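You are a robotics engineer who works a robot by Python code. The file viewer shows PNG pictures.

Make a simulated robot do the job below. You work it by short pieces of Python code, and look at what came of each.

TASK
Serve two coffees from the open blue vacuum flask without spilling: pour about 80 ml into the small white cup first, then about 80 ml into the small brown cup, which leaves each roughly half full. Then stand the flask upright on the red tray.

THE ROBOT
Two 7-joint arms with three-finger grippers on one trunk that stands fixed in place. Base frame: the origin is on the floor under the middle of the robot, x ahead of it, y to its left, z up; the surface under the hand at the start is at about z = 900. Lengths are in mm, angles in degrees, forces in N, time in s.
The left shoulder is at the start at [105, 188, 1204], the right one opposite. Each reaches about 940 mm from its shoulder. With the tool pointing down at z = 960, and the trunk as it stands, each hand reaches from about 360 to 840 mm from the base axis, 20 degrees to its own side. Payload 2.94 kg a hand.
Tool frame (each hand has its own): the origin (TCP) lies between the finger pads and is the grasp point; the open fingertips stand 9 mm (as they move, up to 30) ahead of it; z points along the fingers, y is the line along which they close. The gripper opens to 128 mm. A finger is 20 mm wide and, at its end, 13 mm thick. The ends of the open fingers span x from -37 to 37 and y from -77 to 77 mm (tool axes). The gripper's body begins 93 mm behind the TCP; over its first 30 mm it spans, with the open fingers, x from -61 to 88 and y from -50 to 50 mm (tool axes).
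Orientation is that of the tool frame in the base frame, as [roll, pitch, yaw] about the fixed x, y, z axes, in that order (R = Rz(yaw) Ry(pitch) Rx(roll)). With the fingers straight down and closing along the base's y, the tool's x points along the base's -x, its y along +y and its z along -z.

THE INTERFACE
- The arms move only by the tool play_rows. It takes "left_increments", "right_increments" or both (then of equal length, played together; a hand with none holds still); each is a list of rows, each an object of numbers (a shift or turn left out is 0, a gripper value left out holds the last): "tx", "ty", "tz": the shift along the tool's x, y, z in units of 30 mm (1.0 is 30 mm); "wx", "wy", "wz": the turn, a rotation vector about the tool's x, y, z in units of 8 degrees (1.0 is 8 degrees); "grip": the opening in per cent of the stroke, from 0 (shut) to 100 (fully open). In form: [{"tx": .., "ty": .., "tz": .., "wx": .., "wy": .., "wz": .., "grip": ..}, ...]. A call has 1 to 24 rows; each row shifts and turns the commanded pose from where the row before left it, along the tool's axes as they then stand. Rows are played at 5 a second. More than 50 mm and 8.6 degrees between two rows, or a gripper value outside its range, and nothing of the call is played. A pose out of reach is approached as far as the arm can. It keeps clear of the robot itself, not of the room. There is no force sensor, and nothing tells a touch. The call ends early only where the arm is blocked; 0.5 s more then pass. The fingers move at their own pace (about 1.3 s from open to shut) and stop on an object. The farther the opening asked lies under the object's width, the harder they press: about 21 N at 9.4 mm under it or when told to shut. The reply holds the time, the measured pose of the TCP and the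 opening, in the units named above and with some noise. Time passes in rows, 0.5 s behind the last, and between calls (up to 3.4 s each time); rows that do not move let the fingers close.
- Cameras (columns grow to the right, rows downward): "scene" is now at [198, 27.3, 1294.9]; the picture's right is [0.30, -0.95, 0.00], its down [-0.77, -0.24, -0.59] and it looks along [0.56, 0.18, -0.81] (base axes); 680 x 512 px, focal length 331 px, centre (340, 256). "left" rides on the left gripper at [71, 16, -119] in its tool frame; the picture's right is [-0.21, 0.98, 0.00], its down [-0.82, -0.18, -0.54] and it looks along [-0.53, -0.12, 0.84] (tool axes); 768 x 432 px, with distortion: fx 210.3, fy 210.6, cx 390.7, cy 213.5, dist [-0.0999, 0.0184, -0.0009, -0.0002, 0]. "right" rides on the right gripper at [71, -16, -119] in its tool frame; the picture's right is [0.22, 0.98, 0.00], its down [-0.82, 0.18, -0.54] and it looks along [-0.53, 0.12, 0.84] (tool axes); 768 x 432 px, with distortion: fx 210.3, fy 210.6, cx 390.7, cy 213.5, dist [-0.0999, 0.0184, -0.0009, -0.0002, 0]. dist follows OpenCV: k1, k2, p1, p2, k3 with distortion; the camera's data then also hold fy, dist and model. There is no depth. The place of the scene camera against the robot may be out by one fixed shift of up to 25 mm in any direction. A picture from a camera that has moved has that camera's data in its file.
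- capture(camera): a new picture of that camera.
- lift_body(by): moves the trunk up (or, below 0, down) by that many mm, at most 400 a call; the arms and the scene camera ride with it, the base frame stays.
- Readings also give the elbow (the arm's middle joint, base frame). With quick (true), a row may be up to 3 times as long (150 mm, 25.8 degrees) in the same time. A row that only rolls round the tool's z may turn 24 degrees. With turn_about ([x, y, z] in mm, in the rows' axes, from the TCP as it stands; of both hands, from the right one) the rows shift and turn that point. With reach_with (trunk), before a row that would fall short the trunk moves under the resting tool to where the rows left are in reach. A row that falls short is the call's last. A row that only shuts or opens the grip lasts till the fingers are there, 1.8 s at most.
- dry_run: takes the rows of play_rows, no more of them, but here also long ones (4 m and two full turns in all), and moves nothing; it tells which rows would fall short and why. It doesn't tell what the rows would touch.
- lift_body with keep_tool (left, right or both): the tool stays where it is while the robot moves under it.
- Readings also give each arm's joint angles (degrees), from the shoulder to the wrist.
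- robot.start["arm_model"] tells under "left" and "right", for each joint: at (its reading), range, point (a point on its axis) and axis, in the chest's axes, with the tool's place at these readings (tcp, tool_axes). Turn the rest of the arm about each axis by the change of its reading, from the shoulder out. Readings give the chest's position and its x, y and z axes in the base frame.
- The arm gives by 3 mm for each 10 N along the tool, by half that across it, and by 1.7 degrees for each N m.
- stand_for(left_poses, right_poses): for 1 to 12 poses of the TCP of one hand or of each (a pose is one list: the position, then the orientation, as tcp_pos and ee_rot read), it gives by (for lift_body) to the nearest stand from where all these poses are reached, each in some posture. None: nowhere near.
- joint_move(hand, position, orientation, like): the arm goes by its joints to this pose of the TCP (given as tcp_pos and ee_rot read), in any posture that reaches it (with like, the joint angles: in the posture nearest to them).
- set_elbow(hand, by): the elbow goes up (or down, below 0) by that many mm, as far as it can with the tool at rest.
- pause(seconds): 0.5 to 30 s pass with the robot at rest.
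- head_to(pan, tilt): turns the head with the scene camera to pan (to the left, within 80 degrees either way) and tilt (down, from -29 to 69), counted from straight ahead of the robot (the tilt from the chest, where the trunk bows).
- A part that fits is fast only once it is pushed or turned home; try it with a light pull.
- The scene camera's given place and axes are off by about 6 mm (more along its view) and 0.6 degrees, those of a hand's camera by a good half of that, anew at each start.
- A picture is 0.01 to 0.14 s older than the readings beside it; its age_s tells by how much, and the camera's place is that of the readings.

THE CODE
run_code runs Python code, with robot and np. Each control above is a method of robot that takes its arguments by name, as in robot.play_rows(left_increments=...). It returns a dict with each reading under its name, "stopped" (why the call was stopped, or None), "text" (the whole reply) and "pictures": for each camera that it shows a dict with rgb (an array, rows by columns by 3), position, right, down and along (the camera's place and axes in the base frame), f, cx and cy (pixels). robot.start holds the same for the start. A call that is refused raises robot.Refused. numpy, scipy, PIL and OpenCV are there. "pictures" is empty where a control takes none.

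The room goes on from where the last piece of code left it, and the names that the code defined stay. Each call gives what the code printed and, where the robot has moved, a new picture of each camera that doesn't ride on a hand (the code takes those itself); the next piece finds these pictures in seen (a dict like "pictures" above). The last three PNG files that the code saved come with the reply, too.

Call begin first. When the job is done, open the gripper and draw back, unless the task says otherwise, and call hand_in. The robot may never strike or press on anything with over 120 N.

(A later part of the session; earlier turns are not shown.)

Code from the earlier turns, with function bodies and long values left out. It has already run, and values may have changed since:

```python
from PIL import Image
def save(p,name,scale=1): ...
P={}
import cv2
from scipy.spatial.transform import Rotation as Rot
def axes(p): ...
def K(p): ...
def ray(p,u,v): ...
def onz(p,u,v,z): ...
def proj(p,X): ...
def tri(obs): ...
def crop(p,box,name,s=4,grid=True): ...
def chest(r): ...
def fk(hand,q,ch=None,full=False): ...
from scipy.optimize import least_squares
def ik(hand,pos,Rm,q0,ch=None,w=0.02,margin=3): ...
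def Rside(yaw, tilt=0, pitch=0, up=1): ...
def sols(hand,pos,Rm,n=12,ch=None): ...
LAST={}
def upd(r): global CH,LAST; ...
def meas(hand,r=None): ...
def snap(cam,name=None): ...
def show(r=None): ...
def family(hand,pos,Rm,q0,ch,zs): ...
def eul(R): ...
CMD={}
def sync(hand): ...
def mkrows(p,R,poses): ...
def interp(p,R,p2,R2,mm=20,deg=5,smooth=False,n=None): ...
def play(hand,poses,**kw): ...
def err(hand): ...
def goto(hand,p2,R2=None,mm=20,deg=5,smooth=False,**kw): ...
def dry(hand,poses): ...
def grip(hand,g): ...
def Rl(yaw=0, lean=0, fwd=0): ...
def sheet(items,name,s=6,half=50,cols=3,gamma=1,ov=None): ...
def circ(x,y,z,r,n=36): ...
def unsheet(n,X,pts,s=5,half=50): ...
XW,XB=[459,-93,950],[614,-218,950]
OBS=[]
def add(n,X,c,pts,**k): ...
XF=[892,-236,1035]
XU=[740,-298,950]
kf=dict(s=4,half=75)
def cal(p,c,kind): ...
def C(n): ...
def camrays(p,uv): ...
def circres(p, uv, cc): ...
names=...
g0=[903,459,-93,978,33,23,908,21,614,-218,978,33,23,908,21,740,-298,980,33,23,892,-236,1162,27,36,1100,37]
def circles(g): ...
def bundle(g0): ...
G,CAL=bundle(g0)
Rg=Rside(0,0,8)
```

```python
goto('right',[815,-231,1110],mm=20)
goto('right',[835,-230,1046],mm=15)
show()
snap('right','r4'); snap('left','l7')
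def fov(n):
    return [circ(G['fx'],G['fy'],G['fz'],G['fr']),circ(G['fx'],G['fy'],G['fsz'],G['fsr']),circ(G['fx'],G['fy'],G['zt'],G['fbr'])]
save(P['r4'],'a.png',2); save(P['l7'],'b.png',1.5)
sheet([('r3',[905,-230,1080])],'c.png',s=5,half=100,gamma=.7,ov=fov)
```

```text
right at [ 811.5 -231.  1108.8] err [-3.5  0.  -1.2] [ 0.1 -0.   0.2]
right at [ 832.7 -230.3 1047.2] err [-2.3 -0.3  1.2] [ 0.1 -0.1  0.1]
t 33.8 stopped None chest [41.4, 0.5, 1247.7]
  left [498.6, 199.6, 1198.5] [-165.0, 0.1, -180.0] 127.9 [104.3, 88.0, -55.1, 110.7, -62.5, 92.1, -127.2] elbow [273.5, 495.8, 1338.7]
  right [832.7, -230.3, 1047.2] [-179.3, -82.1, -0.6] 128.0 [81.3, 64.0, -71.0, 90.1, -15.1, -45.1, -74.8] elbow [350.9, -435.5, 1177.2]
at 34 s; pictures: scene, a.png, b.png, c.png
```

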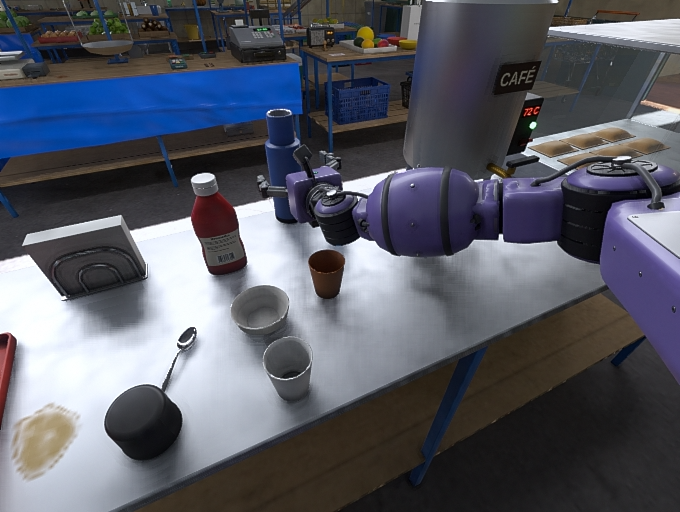

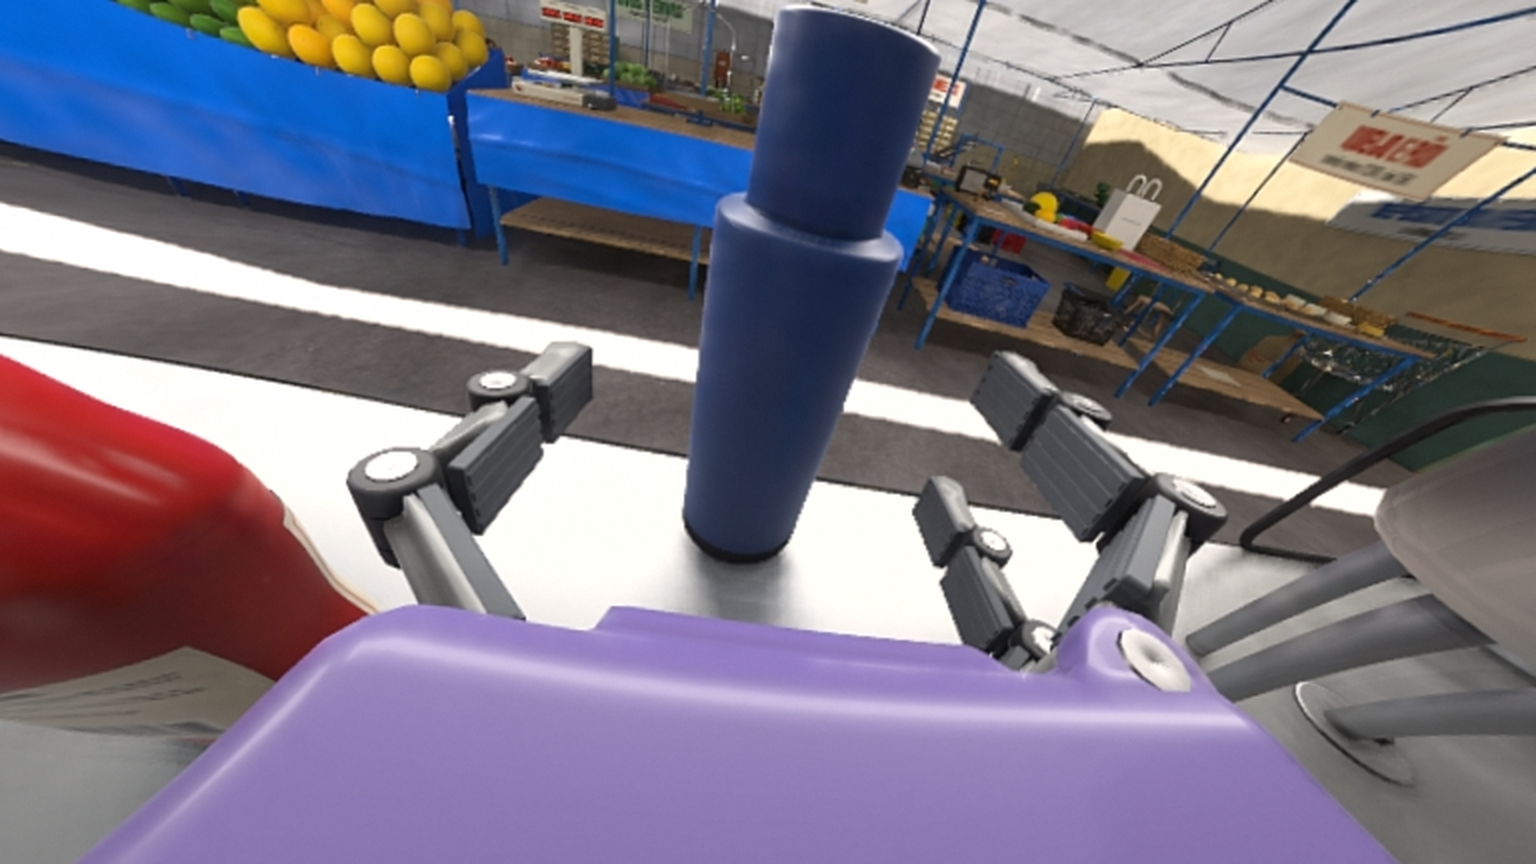

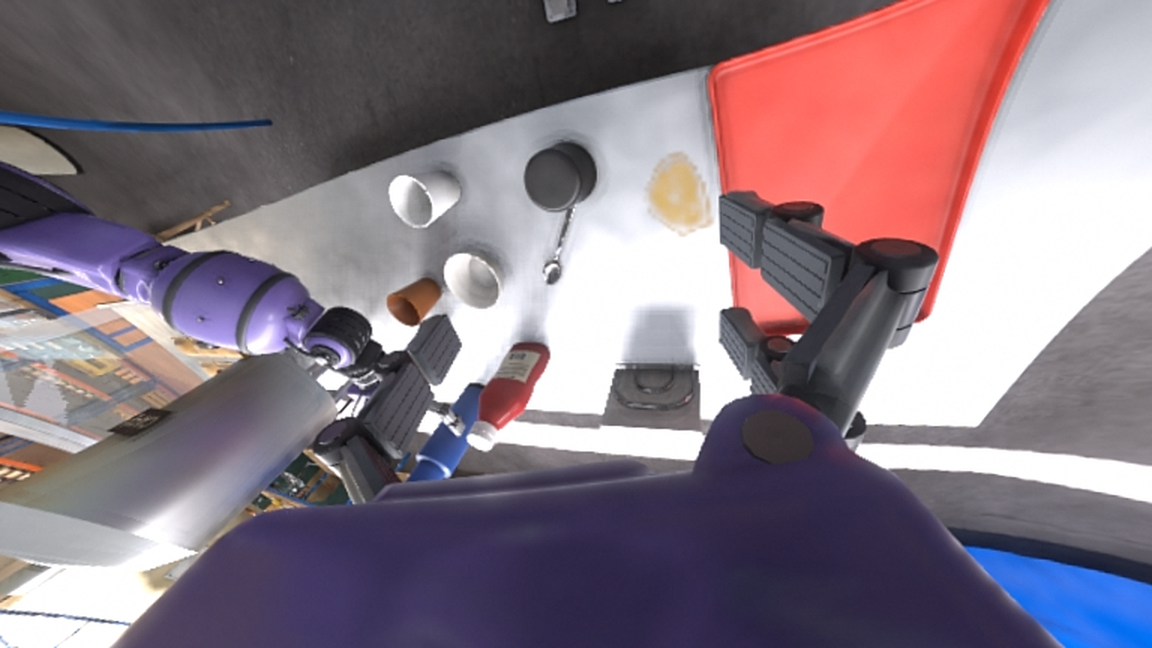

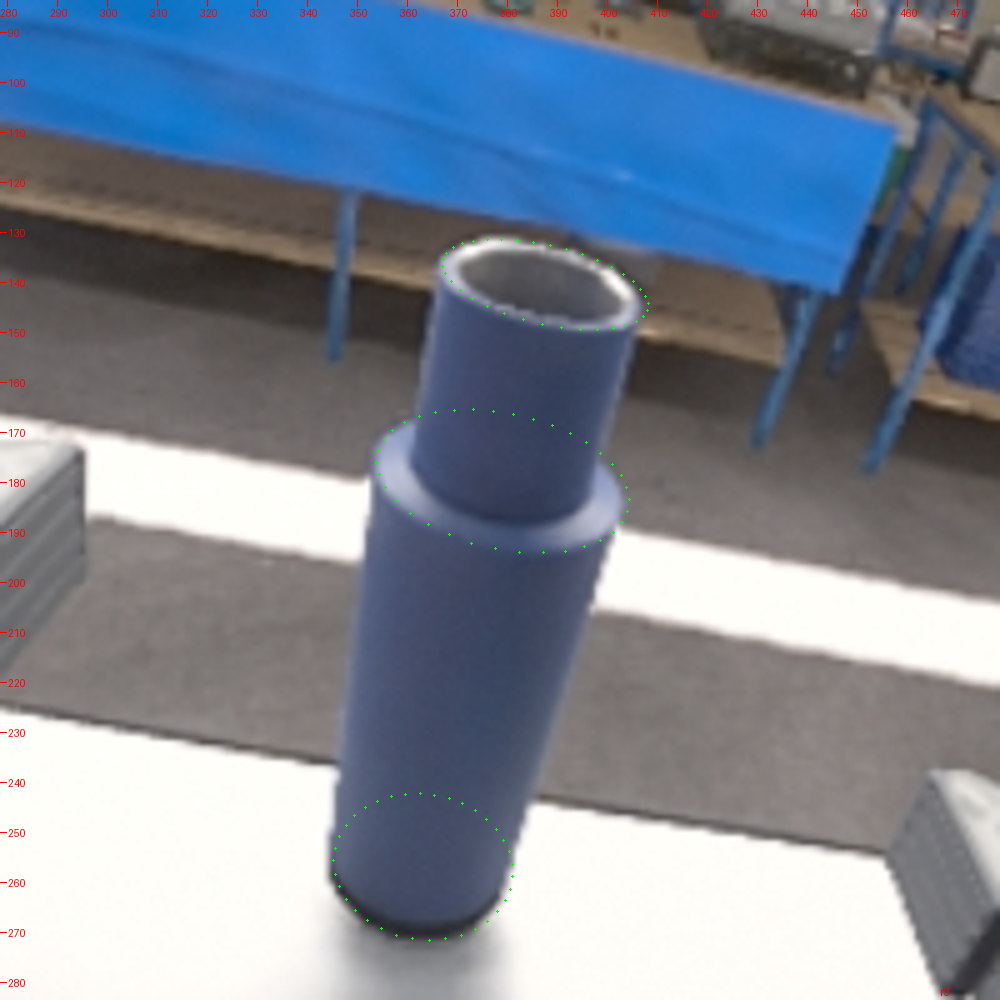

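```python
k3=dict(s=5,half=100); X3=[905,-230,1080]
add('r3',X3,'fr',[(437,265),(460,243),(510,237),(580,251),(628,281),(642,308),(615,328),(560,328),(480,306)],**k3)
add('r3',X3,'fb',[(330,875),(350,912),(395,937),(440,939),(485,922),(505,895)],**k3)
add('r3',X3,'fs',[(371,465),(400,515),(470,547),(540,555),(600,540),(625,500)],**k3)
OBS.append(('r4','fr',np.array([(778,10),(810,6),(860,16),(910,34),(938,54)])/2-.25))
OBS.append(('r4','fb',np.array([(684,520),(700,548),(740,563),(775,556),(793,535)])/2-.25))
G,CAL=bundle([G[n] for n in names])
goto('right',[G['fx']+3,G['fy'],1035],mm=10)
show(); snap('right','r5'); save(P['r5'],'a.png',1.5)
```

```text
{'zt': (900.5, 1.8), 'wx': (460.7, 1.3), 'wy': (-87.6, 0.8), 'wz': (976.9, 1.9), 'wr': (33.8, 0.2), 'wbr': (24.6, 0.5), 'wiz': (904.8, 2.3), 'wir': (21.9, 0.3), 'bx': (620.8, 1.3), 'by': (-212.8, 0.6), 'bz': (976.1, 1.7), 'br': (33.3, 0.1), 'bbr': (23.1, 0.4), 'biz': (904.2, 2.4), 'bir': (21.5, 0.3), 'ux': (758.3, 1.5), 'uy': (-298.4, 0.8), 'uz': (975.3, 1.7), 'ur': (32.9, 0.2), 'ubr': (23.4, 0.7), 'fx': (903.5, 1.4), 'fy': (-230.2, 0.7), 'fz': (1152.6, 1.4), 'fr': (27.6, 0.2), 'fbr': (38.0, 0.4), 'fsz': (1091.2, 1.5), 'fsr': (38.5, 0.4)}
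{'l': [4.33, -1.42, -1.82, -0.44, -0.01, 0.11], 'r': [0.26, -1.18, -0.65, -0.15, 0.3, 0.1], 's': [-2.13, -1.03, 3.7, -0.5, -0.06, -0.33, 11.75, 0.92, -5.07]}
[('l3', 'wr', 0.26), ('l4', 'wr', 0.3), ('l4', 'wi', 0.44), ('l3', 'wi', 0.31), ('s1', 'wi', 0.2), ('l2', 'wr', 0.4), ('r0', 'wr', 0.12), ('s1', 'wr', 0.17), ('s1', 'wb', 0.5), ('s0', 'wr', 0.27), ('s0', 'wb', 0.31), ('l4', 'br', 0.32), ('l4', 'bb', 0.15), ('l5', 'br', 0.18), ('l5', 'bb', 0.07), ('l6', 'br', 0.21), ('l6', 'bi', 0.21), ('r0', 'br', 0.29), ('s1', 'br', 0.18), ('s1', 'bb', 0.32), ('s2', 'br', 0.42), ('s2', 'bb', 0.12), ('s1', 'fr', 0.23), ('s3', 'fr', 0.22), ('r2', 'fr', 0.34), ('s1', 'fb', 0.13), ('s3', 'fb', 0.16), ('r2', 'fb', 0.23), ('r0', 'fb', 0.21), ('s1', 'fs', 0.22), ('s3', 'fs', 0.35), ('r2', 'fs', 0.58), ('l4', 'ur', 0.24), ('l5', 'ur', 0.23), ('l6', 'ur', 0.33), ('r2', 'ur', 0.13), ('s1', 'ur', 0.18), ('r0', 'ur', 0.3), ('l6', 'ub', 0.16), ('s1', 'ub', 0.07), ('r3', 'fr', 0.28), ('r3', 'fb', 0.12), ('r3', 'fs', 0.21), ('r4', 'fr', 0.4), ('r4', 'fb', 0.26)]
right at [ 903.5 -230.2 1035.5] err [-3.   0.   0.5] [ 0.1 -0.   0.1]
t 36.0 stopped None chest [41.6, 0.4, 1247.7]
  left [498.8, 199.4, 1198.1] [-165.0, 0.1, -180.0] 127.9 [104.3, 88.0, -55.1, 110.7, -62.5, 92.1, -127.2] elbow [273.5, 495.8, 1338.7]
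  right [903.5, -230.2, 1035.5] [-179.3, -82.0, -0.6] 128.0 [84.5, 54.7, -70.6, 70.3, -16.7, -34.6, -74.2] elbow [384.0, -387.8, 1162.9]
at 36 s; pictures: scene, a.png
```

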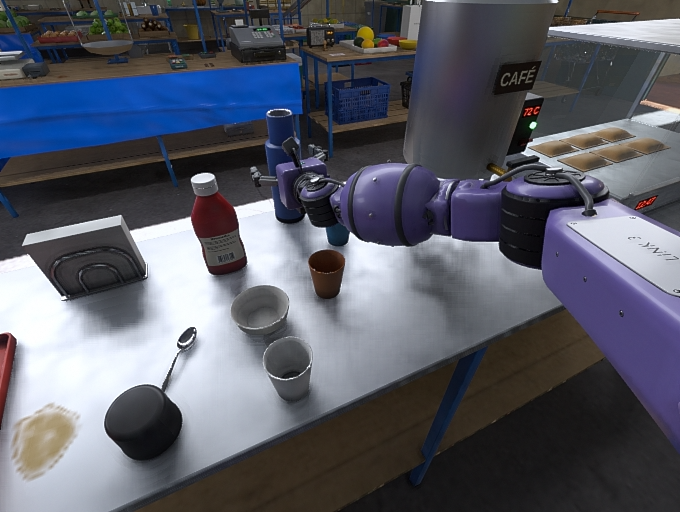

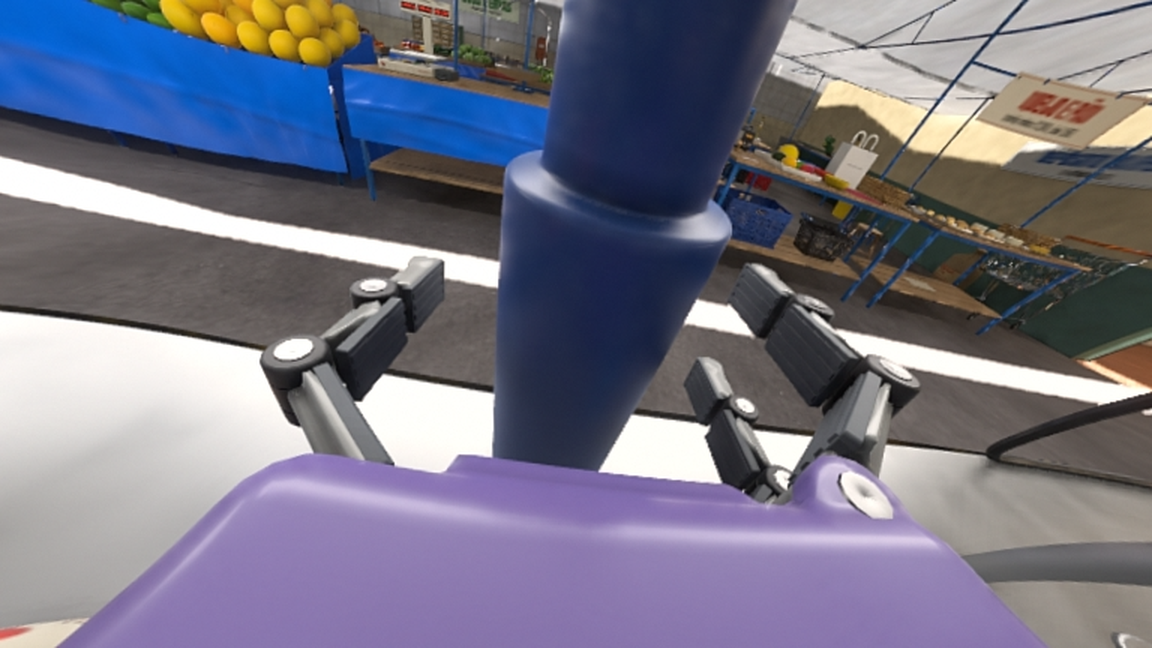

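```python
grip('right',68); print(LAST['right_grip_width'])
snap('right','r6'); save(P['r6'],'a.png',1.5)
grip('right',58); print(LAST['right_grip_width'])
grip('right',0); show()
snap('right','r7'); save(P['r7'],'b.png',1.5)
TG=meas('right')
```

```text
87.6
74.2
t 39.1 stopped None chest [41.8, 0.5, 1247.7]
  left [498.9, 199.4, 1198.0] [-165.0, 0.0, -180.0] 127.9 [104.3, 88.0, -55.1, 110.7, -62.5, 92.1, -127.2] elbow [271.1, 495.5, 1335.1]
  right [904.0, -230.5, 1035.5] [179.2, -82.0, 0.6] 72.5 [84.6, 54.6, -70.7, 70.2, -16.7, -34.7, -74.4] elbow [383.2, -383.2, 1161.2]
at 39 s; pictures: scene, a.png, b.png
```

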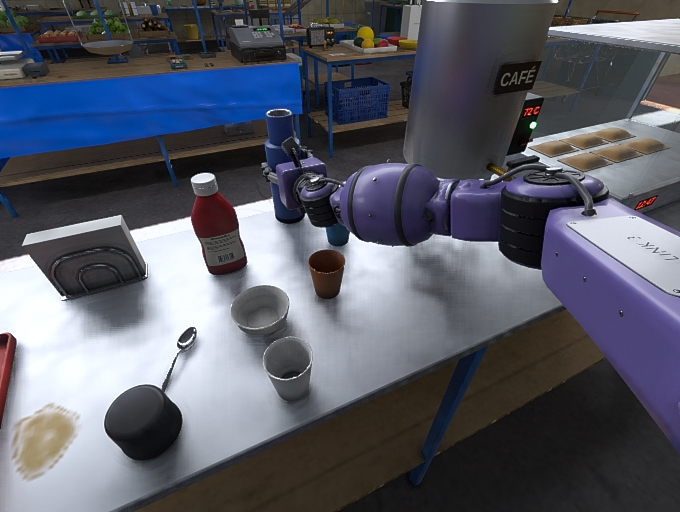

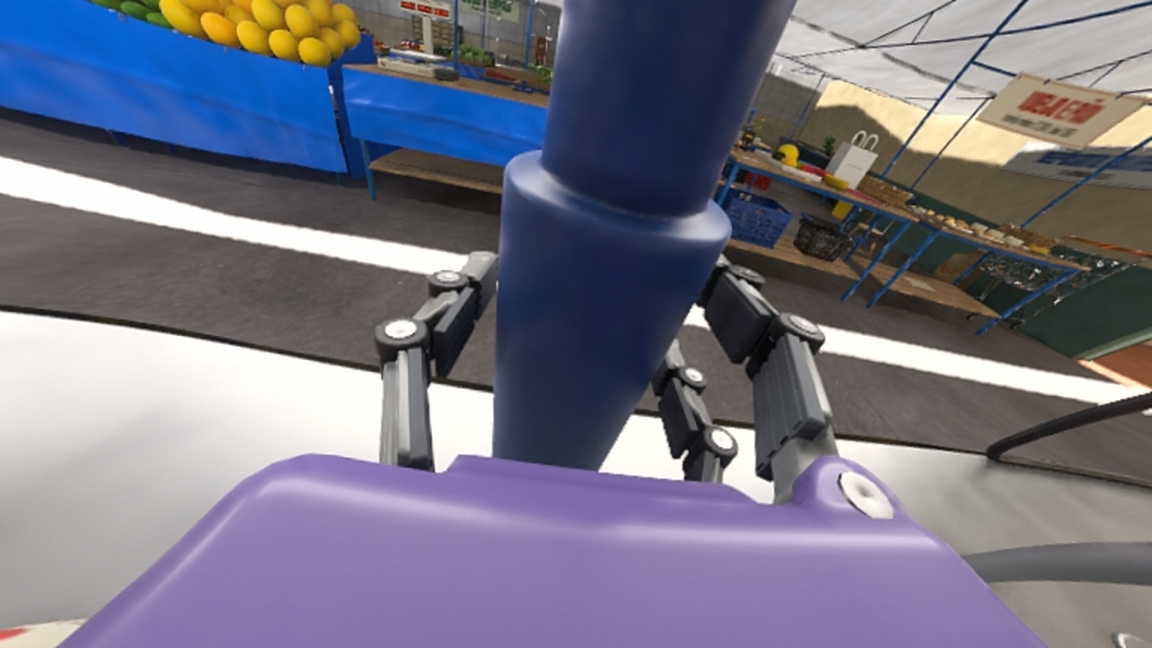

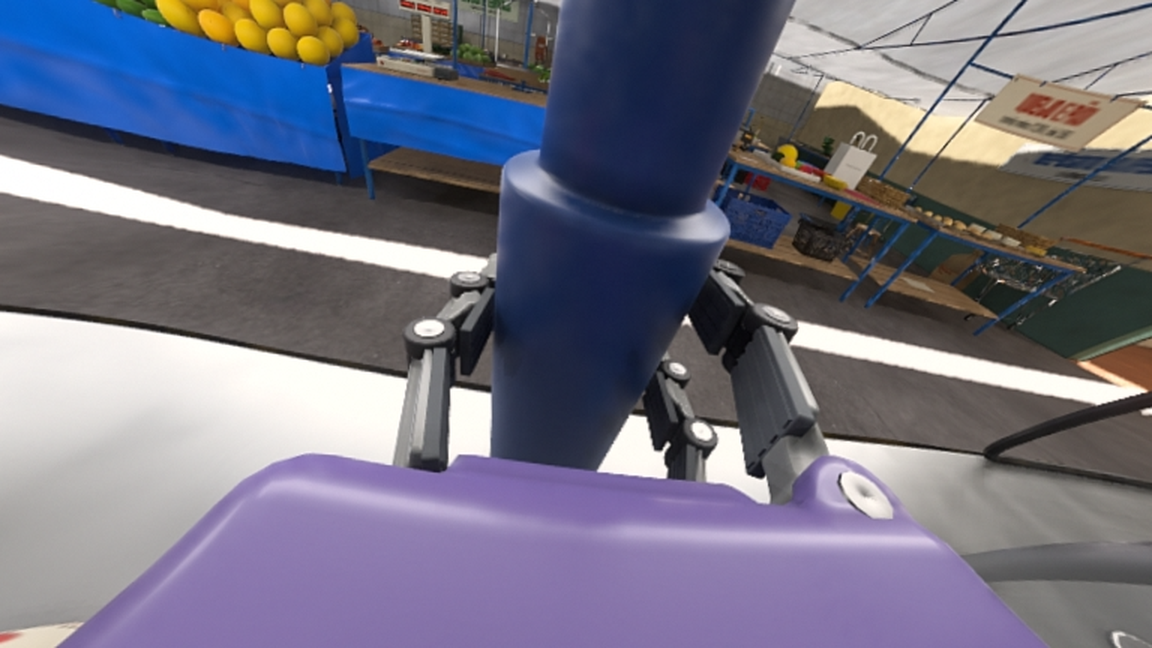

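```python
p,R=CMD['right']
goto('right',p+[0,0,25],mm=5,smooth=True); show()
snap('right','r8'); snap('scene','s5')
a=P['r7']['rgb'].astype(float); b=P['r8']['rgb'].astype(float)
Image.fromarray(np.dstack([a.mean(2),b.mean(2),b.mean(2)]).astype(np.uint8)).resize((1536,864)).save('a.png')
```

```text
right at [ 904.9 -229.3 1061.4] err [-1.6  0.9  1.4] [-0.1  0.1 -0.2]
t 41.0 stopped None chest [42.5, -1.0, 1247.6]
  left [500.3, 199.8, 1197.1] [-165.0, 0.0, -180.0] 127.9 [104.3, 88.0, -55.1, 110.7, -62.5, 92.1, -127.2] elbow [274.7, 495.2, 1339.9]
  right [904.9, -229.3, 1061.4] [179.1, -81.9, 0.7] 72.2 [86.9, 56.3, -71.4, 72.2, -12.4, -35.3, -77.3] elbow [383.7, -393.2, 1178.8]
at 41 s; pictures: scene, a.png
```

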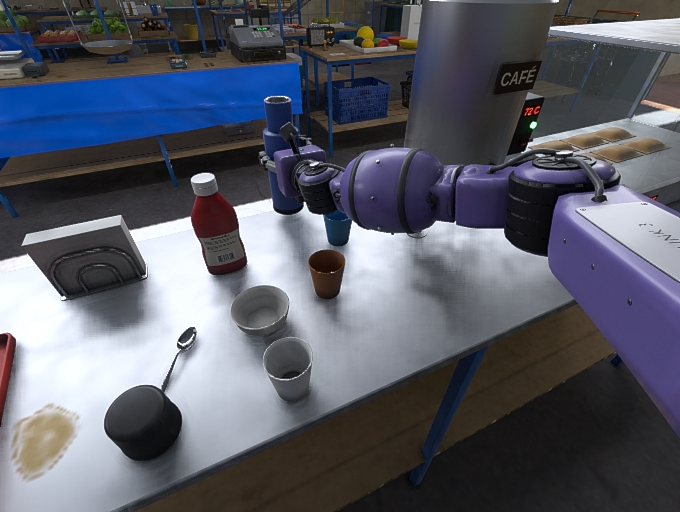

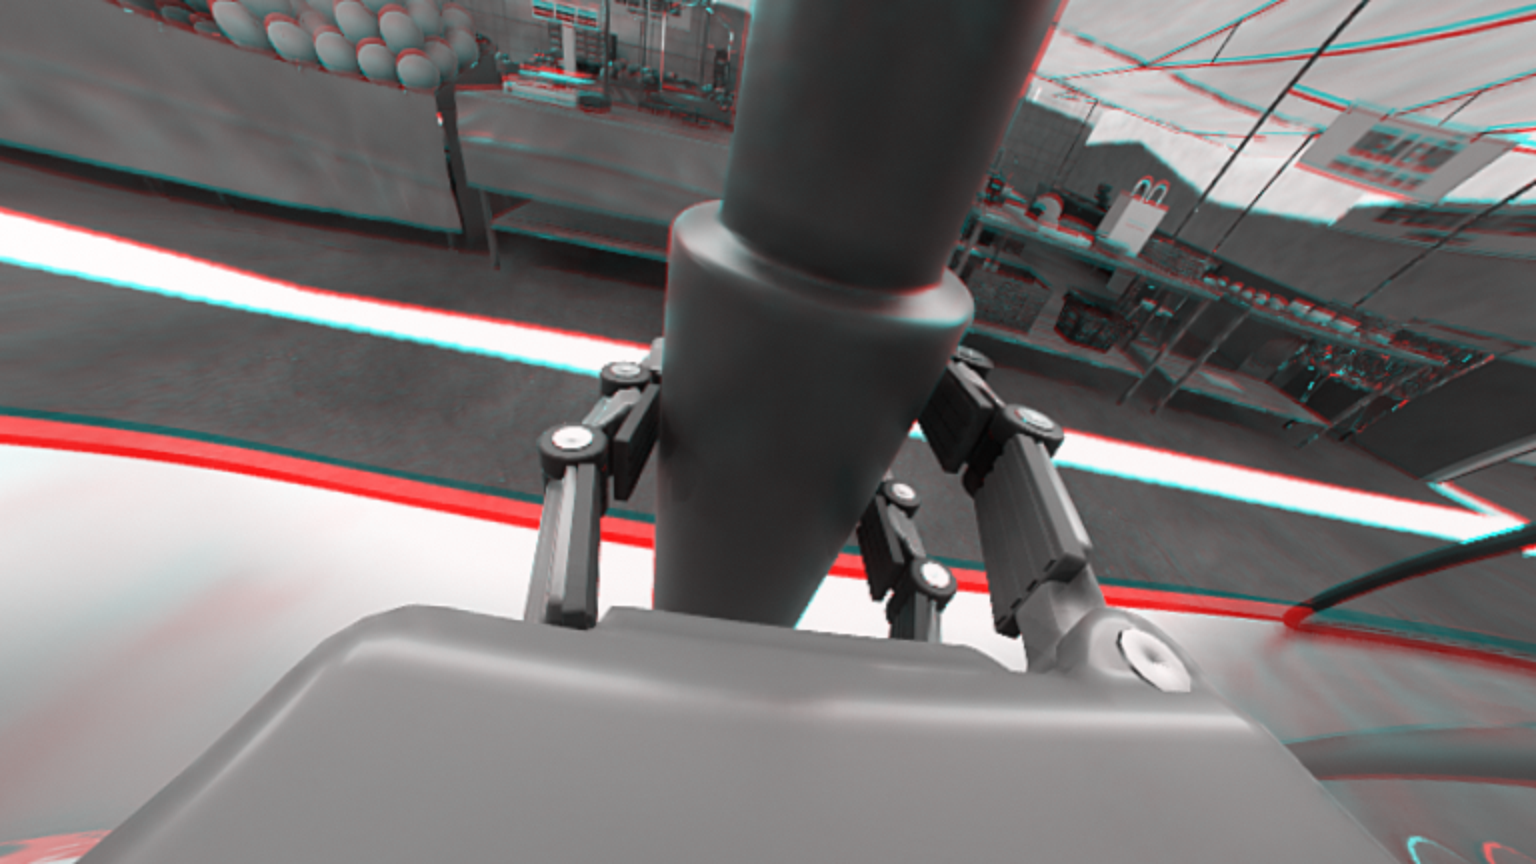

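```python
# flask frame in tool frame (origin at mouth centre)
FM_t=TG[1].T@(np.array([G['fx'],G['fy'],G['fz']])-TG[0]); FA_t=TG[1].T@np.array([0,0,1.]); FH=G['fz']-G['zt']
print(FM_t,np.round(FA_t*100,1),FH)
goto('right',[890,-228,1160],mm=15,smooth=True)
goto('right',[700,-215,1160],mm=18,smooth=True)
upd(robot.lift_body(by=85,keep_tool='both')); show(); print(err('right'),err('left'))
goto('right',[590,-140,1145],Rside(15,0,8),mm=15,smooth=True); show()
def flask(r=None):
    p,R=meas('right',r); return p+R@FM_t,R@FA_t
print(flask())
```

```text
[115.9  -0.  -16.8] [ 99.    0.2 -13.9] 252.10908494688886
right at [ 886.6 -227.7 1158.7] err [-3.4  0.3 -1.3] [-0.1  0.1 -0.1]
right at [ 697.8 -214.1 1161. ] err [-2.2  0.9  1. ] [-0.1  0.1 -0.2]
t 49.6 stopped None chest [-7.2, -0.8, 1334.1]
  left [500.9, 198.1, 1198.7] [-165.0, -0.1, -180.0] 127.9 [87.9, 78.9, -67.0, 105.2, -69.1, 81.2, -133.9] elbow [246.7, 485.7, 1409.7]
  right [698.1, -213.6, 1161.3] [-179.4, -81.7, -0.8] 72.2 [73.1, 68.5, -81.5, 110.1, -12.9, -58.6, -71.2] elbow [276.4, -467.3, 1317.4]
(array([-1.9,  1.4,  1.3]), array([ 0.1,  0.3, -0.2])) (array([ 0.9, -1.9, -1.3]), array([-0. ,  0.1,  0. ]))
right at [ 585.8 -139.  1145.8] err [-4.2  1.   0.8] [-0.1  0.4 -0. ]
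t 52.7 stopped None chest [-8.5, 0.1, 1335.4]
  left [501.0, 198.2, 1199.2] [-165.0, 0.0, -180.0] 127.9 [87.6, 78.5, -67.2, 104.9, -69.2, 81.1, -134.1] elbow [248.1, 482.8, 1413.8]
  right [585.8, -139.0, 1145.8] [-179.9, -81.6, 14.9] 72.2 [67.1, 72.8, -83.4, 127.7, -24.3, -57.7, -70.4] elbow [241.4, -490.0, 1308.9]
(array([ 586.1, -138.9, 1262.9]), array([ 0., -0.,  1.]))
at 53 s; pictures: scene
```

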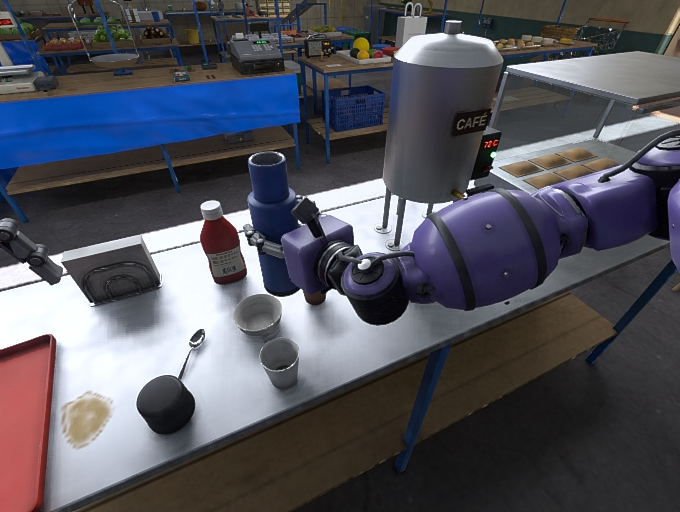

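```python
CAML=np.array([71,16,-119.])
Ro=Rside(-40,0,58)
goto('left',[520,180,1330],Rl(60,15,10),mm=30,deg=7)
goto('left',[540,100,1340],Ro,mm=30,deg=7); show()
m,_=flask()
cam=np.array([m[0]-6,m[1]+6,1470]); t=cam-Ro@CAML; print(t)
dry('left',interp(*CMD['left'],t,Ro))
```

```text
left at [ 518.6  179.5 1327.5] err [-1.4 -0.5 -2.5] [ 0.  -0.   0.2]
left at [ 541.    99.5 1339.7] err [ 1.  -0.5 -0.3] [-0.1 -0.2  0.1]
t 58.2 stopped None chest [-9.4, 0.6, 1335.8]
  left [541.0, 99.5, 1339.7] [-179.9, -32.2, -40.0] 127.9 [105.0, 76.3, -68.2, 111.3, -78.9, 69.2, 22.3] elbow [257.8, 452.1, 1472.8]
  right [587.6, -140.2, 1147.1] [180.0, -81.6, 15.0] 72.2 [67.2, 72.8, -83.3, 127.8, -24.2, -57.8, -70.5] elbow [243.2, -490.7, 1311.0]
[ 594.3 -123.7 1331.5]
every row is in reach
at 58 s; pictures: scene
```

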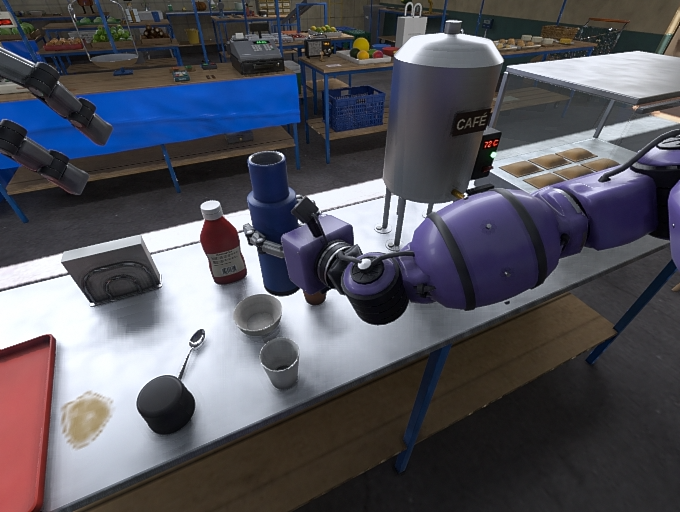

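```python
goto('left',t+[0,0,4],Ro,mm=25); snap('left','l8'); F8=flask()
goto('left',t+[12,-12,0],Ro,mm=10); snap('left','l9'); F9=flask(); show()
print(C('l8')['position'],C('l9')['position'],F8)
sheet([(n,F8[0]) for n in('l8','l9')],'a.png',s=9,half=45,gamma=.5)
save(P['l8'],'b.png',1.5)
```

```text
left at [ 595.1 -124.  1333.1] err [ 0.8 -0.3 -2.4] [-0.  -0.   0.1]
left at [ 607.5 -135.4 1329.3] err [ 1.2  0.3 -2.2] [-0.  -0.   0.1]
t 61.6 stopped None chest [-8.9, -0.7, 1337.9]
  left [607.5, -135.4, 1329.3] [180.0, -32.0, -39.9] 127.9 [112.8, 38.9, -73.1, 84.0, -88.6, 69.8, 32.9] elbow [373.9, 247.4, 1476.8]
  right [587.7, -138.7, 1147.0] [-179.9, -81.9, 15.0] 72.2 [66.8, 72.5, -83.4, 127.4, -24.7, -57.7, -70.3] elbow [243.6, -490.1, 1311.9]
[ 579.5 -138.6 1470.9] [ 592.  -150.1 1467.7] (array([ 587.2, -138.3, 1264.2]), array([ 0., -0.,  1.]))
at 62 s; pictures: scene, a.png, b.png
```

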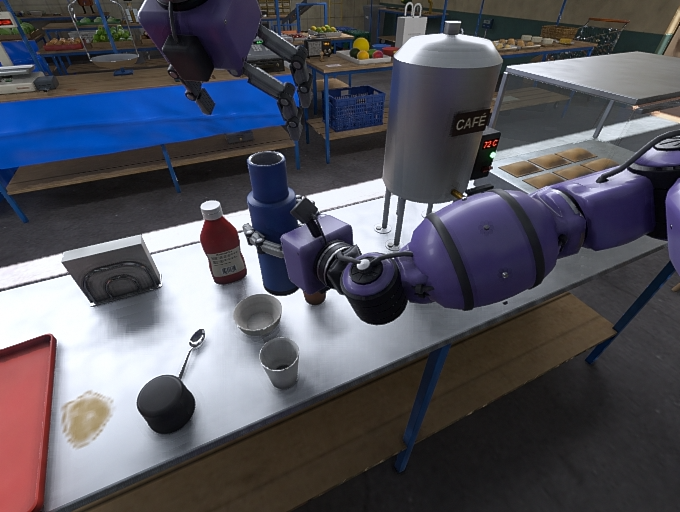

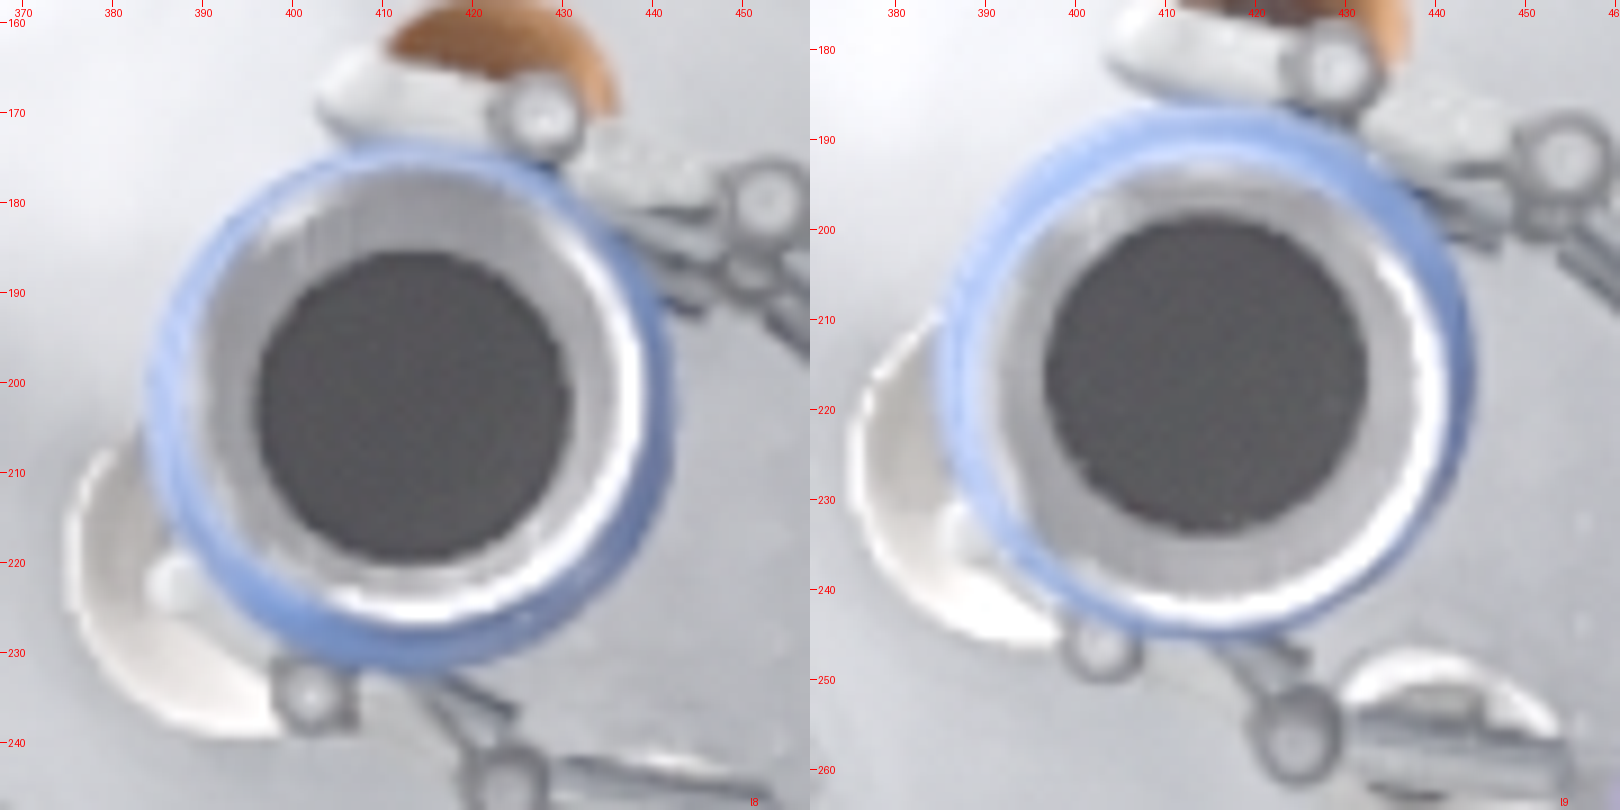

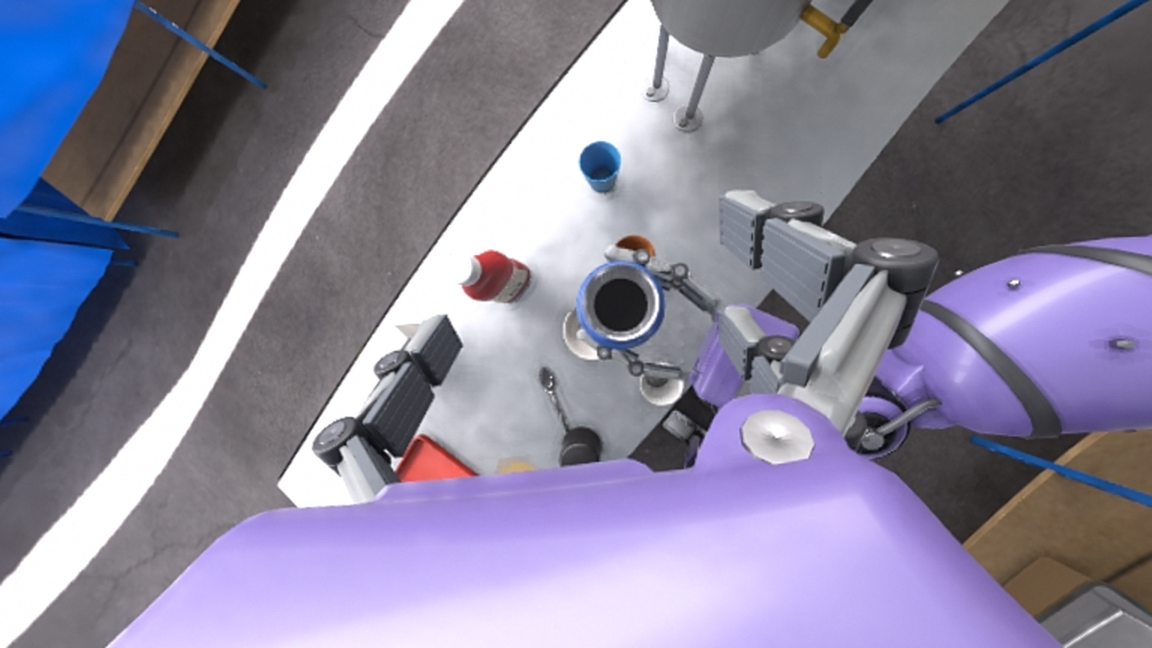

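```python
goto('left',t+[-22,32,0],Ro,mm=15); snap('left','l10')
goto('left',t+[-40,56,0],Ro,mm=15); snap('left','l11')
m=flask()[0]
sheet([(n,m) for n in('l10','l11')],'a.png',s=9,half=45,gamma=.5)
```

```text
left at [ 573.9  -91.5 1328.3] err [ 1.6  0.2 -3.2] [-0.1 -0.  -0.1]
left at [ 556.3  -68.8 1328.9] err [ 2.  -1.1 -2.6] [-0.1 -0.1  0. ]
at 64 s; pictures: scene, a.png
```

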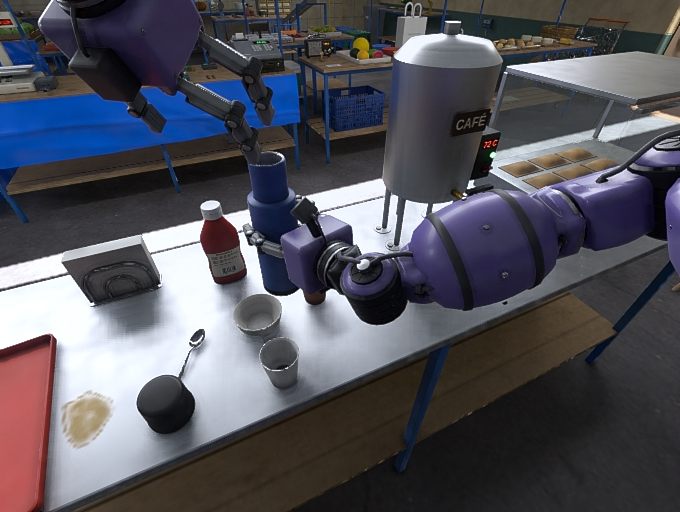

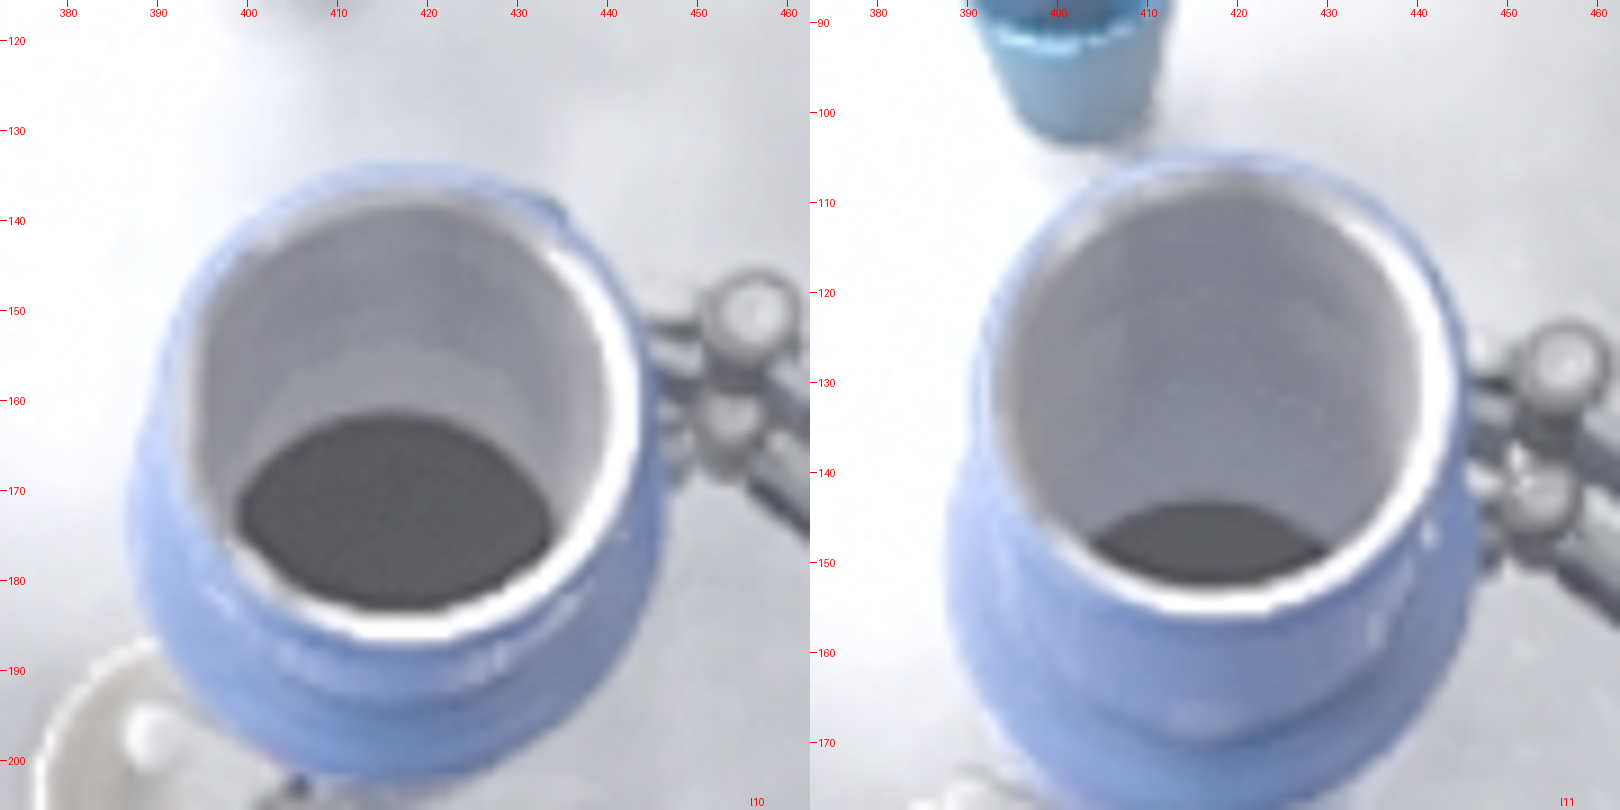

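```python
k9=dict(s=9,half=45); U=lambda n,X,pts:np.array(unsheet(n,X,pts,**k9))
dk={'l8':U('l8',F8[0],[(254,408),(300,297),(412,250),(525,297),(573,408),(525,522),(412,567),(300,522)]),
    'l9':U('l9',F8[0],[(1044,375),(1092,260),(1205,213),(1320,260),(1368,375),(1320,490),(1205,538),(1092,490)]),
    'l10':U('l10',m,[(237,510),(275,455),(330,422),(395,411),(460,422),(520,465),(552,520)]),
    'l11':U('l11',m,[(1092,541),(1140,513),(1205,500),(1270,513),(1325,548)])}
mi={'l8':U('l8',F8[0],[(620,385),(565,545),(420,600),(560,235)]),
    'l9':U('l9',F8[0],[(1420,400),(1365,540),(1220,598),(1385,270)]),
    'l10':U('l10',m,[(610,410),(555,550),(410,613),(280,570),(205,410),(265,255),(410,205),(555,262)]),
    'l11':U('l11',m,[(1422,385),(1360,530),(1215,588),(1085,540),(1015,380),(1085,230),(1225,180),(1365,240)])}
def f(x):
    return np.concatenate([circres(C(n),dk[n],[x[0]+x[6],x[1]+x[7],x[2]-x[4],x[5]]) for n in dk]+[circres(C(n),mi[n],x[:4]) for n in mi]+[[(x[2]-m[2])/3]])
s=least_squares(f,[*m,23,80,23,0,0]); print(np.round(s.x,1),np.round(s.fun.std(),2),m)
for n in dk: print(n,P[n]['rgb'][tuple(int(a) for a in dk[n].mean(0)[::-1]+[4,0])])
```

```text
[ 584.1 -142.2 1267.2   21.8  119.9   27.1    0.1    2.1] 0.82 [ 586.9 -139.2 1263.2]
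l8 [30 30 33]
l9 [31 32 35]
l10 [32 32 35]
l11 [35 35 39]
at 64 s; pictures: none, as the robot has not moved
```

```python
vs=list(dk)
def f(x):
    r=[]
    for i,n in enumerate(vs):
        c=x[5+2*i:7+2*i]
        r+= [circres(C(n),dk[n],[c[0]+x[3],c[1]+x[4],m[2]-x[1],x[2]]),circres(C(n),mi[n],[c[0],c[1],m[2],x[0]])]
    return np.concatenate(r)
s=least_squares(f,[23,80,23,0,0]+[m[0],m[1]]*4); print(np.round(s.x,1),np.round(s.fun.std(),2),m)
for n in vs: print(C(n)['position'],P[n]['position'],P[n]['age_s'])
```

```text
[  22.3  124.7   28.     0.     2.   584.5 -143.3  584.  -140.9  584.2
 -142.1  585.2 -144.1] 0.56 [ 586.9 -139.2 1263.2]
[ 579.5 -138.6 1470.9] [ 582.1 -134.6 1469.6] 0.017
[ 592.  -150.1 1467.7] [ 594.6 -146.1 1466.4] 0.029
[ 557.3 -105.6 1468.6] [ 559.9 -101.6 1467.3] 0.023
[ 539.4  -83.7 1469.7] [ 542.   -79.7 1468.4] 0.035
at 64 s; pictures: none, as the robot has not moved
```

```python
ims=[]
for n in vs:
    u,v=proj(P[n],m)[0].round().astype(int); a=P[n]['rgb'][v-32:v+36,u-32:u+36].astype(float).mean(2)
    ims.append(cv2.resize(np.clip((a-20)/110,0,1)*255,None,fx=10,fy=10,interpolation=cv2.INTER_CUBIC).clip(0,255).astype(np.uint8))
Image.fromarray(np.vstack([np.hstack(ims[:2]),np.hstack(ims[2:])])).save('a.png')
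for i,n in enumerate(vs):
    c=s.x[5+2*i:7+2*i]
    for rr in (22.5,26,28,30,32,34):
        ss=least_squares(lambda x:circres(C(n),dk[n],[c[0],c[1],m[2]-x[0],rr]),[100]); print(n,rr,np.round(ss.x,1),np.round(np.sqrt((ss.fun**2).mean()),2),end=' | ')
    print()
```

```text
l8 22.5 [64.2] 0.97 | l8 26 [104.6] 0.72 | l8 28 [127.9] 0.7 | l8 30 [151.2] 0.74 | l8 32 [174.5] 0.82 | l8 34 [197.8] 0.91 | 
l9 22.5 [60.4] 0.63 | l9 26 [96.8] 0.97 | l9 28 [117.9] 1.31 | l9 30 [139.2] 1.63 | l9 32 [160.6] 1.93 | l9 34 [182.] 2.19 | 
l10 22.5 [98.3] 1.35 | l10 26 [117.4] 0.82 | l10 28 [128.2] 0.61 | l10 30 [139.] 0.49 | l10 32 [149.7] 0.46 | l10 34 [160.4] 0.5 | 
l11 22.5 [111.7] 0.77 | l11 26 [124.7] 0.5 | l11 28 [132.] 0.4 | l11 30 [139.2] 0.33 | l11 32 [146.5] 0.31 | l11 34 [153.6] 0.31 |
at 64 s; pictures: a.png
```

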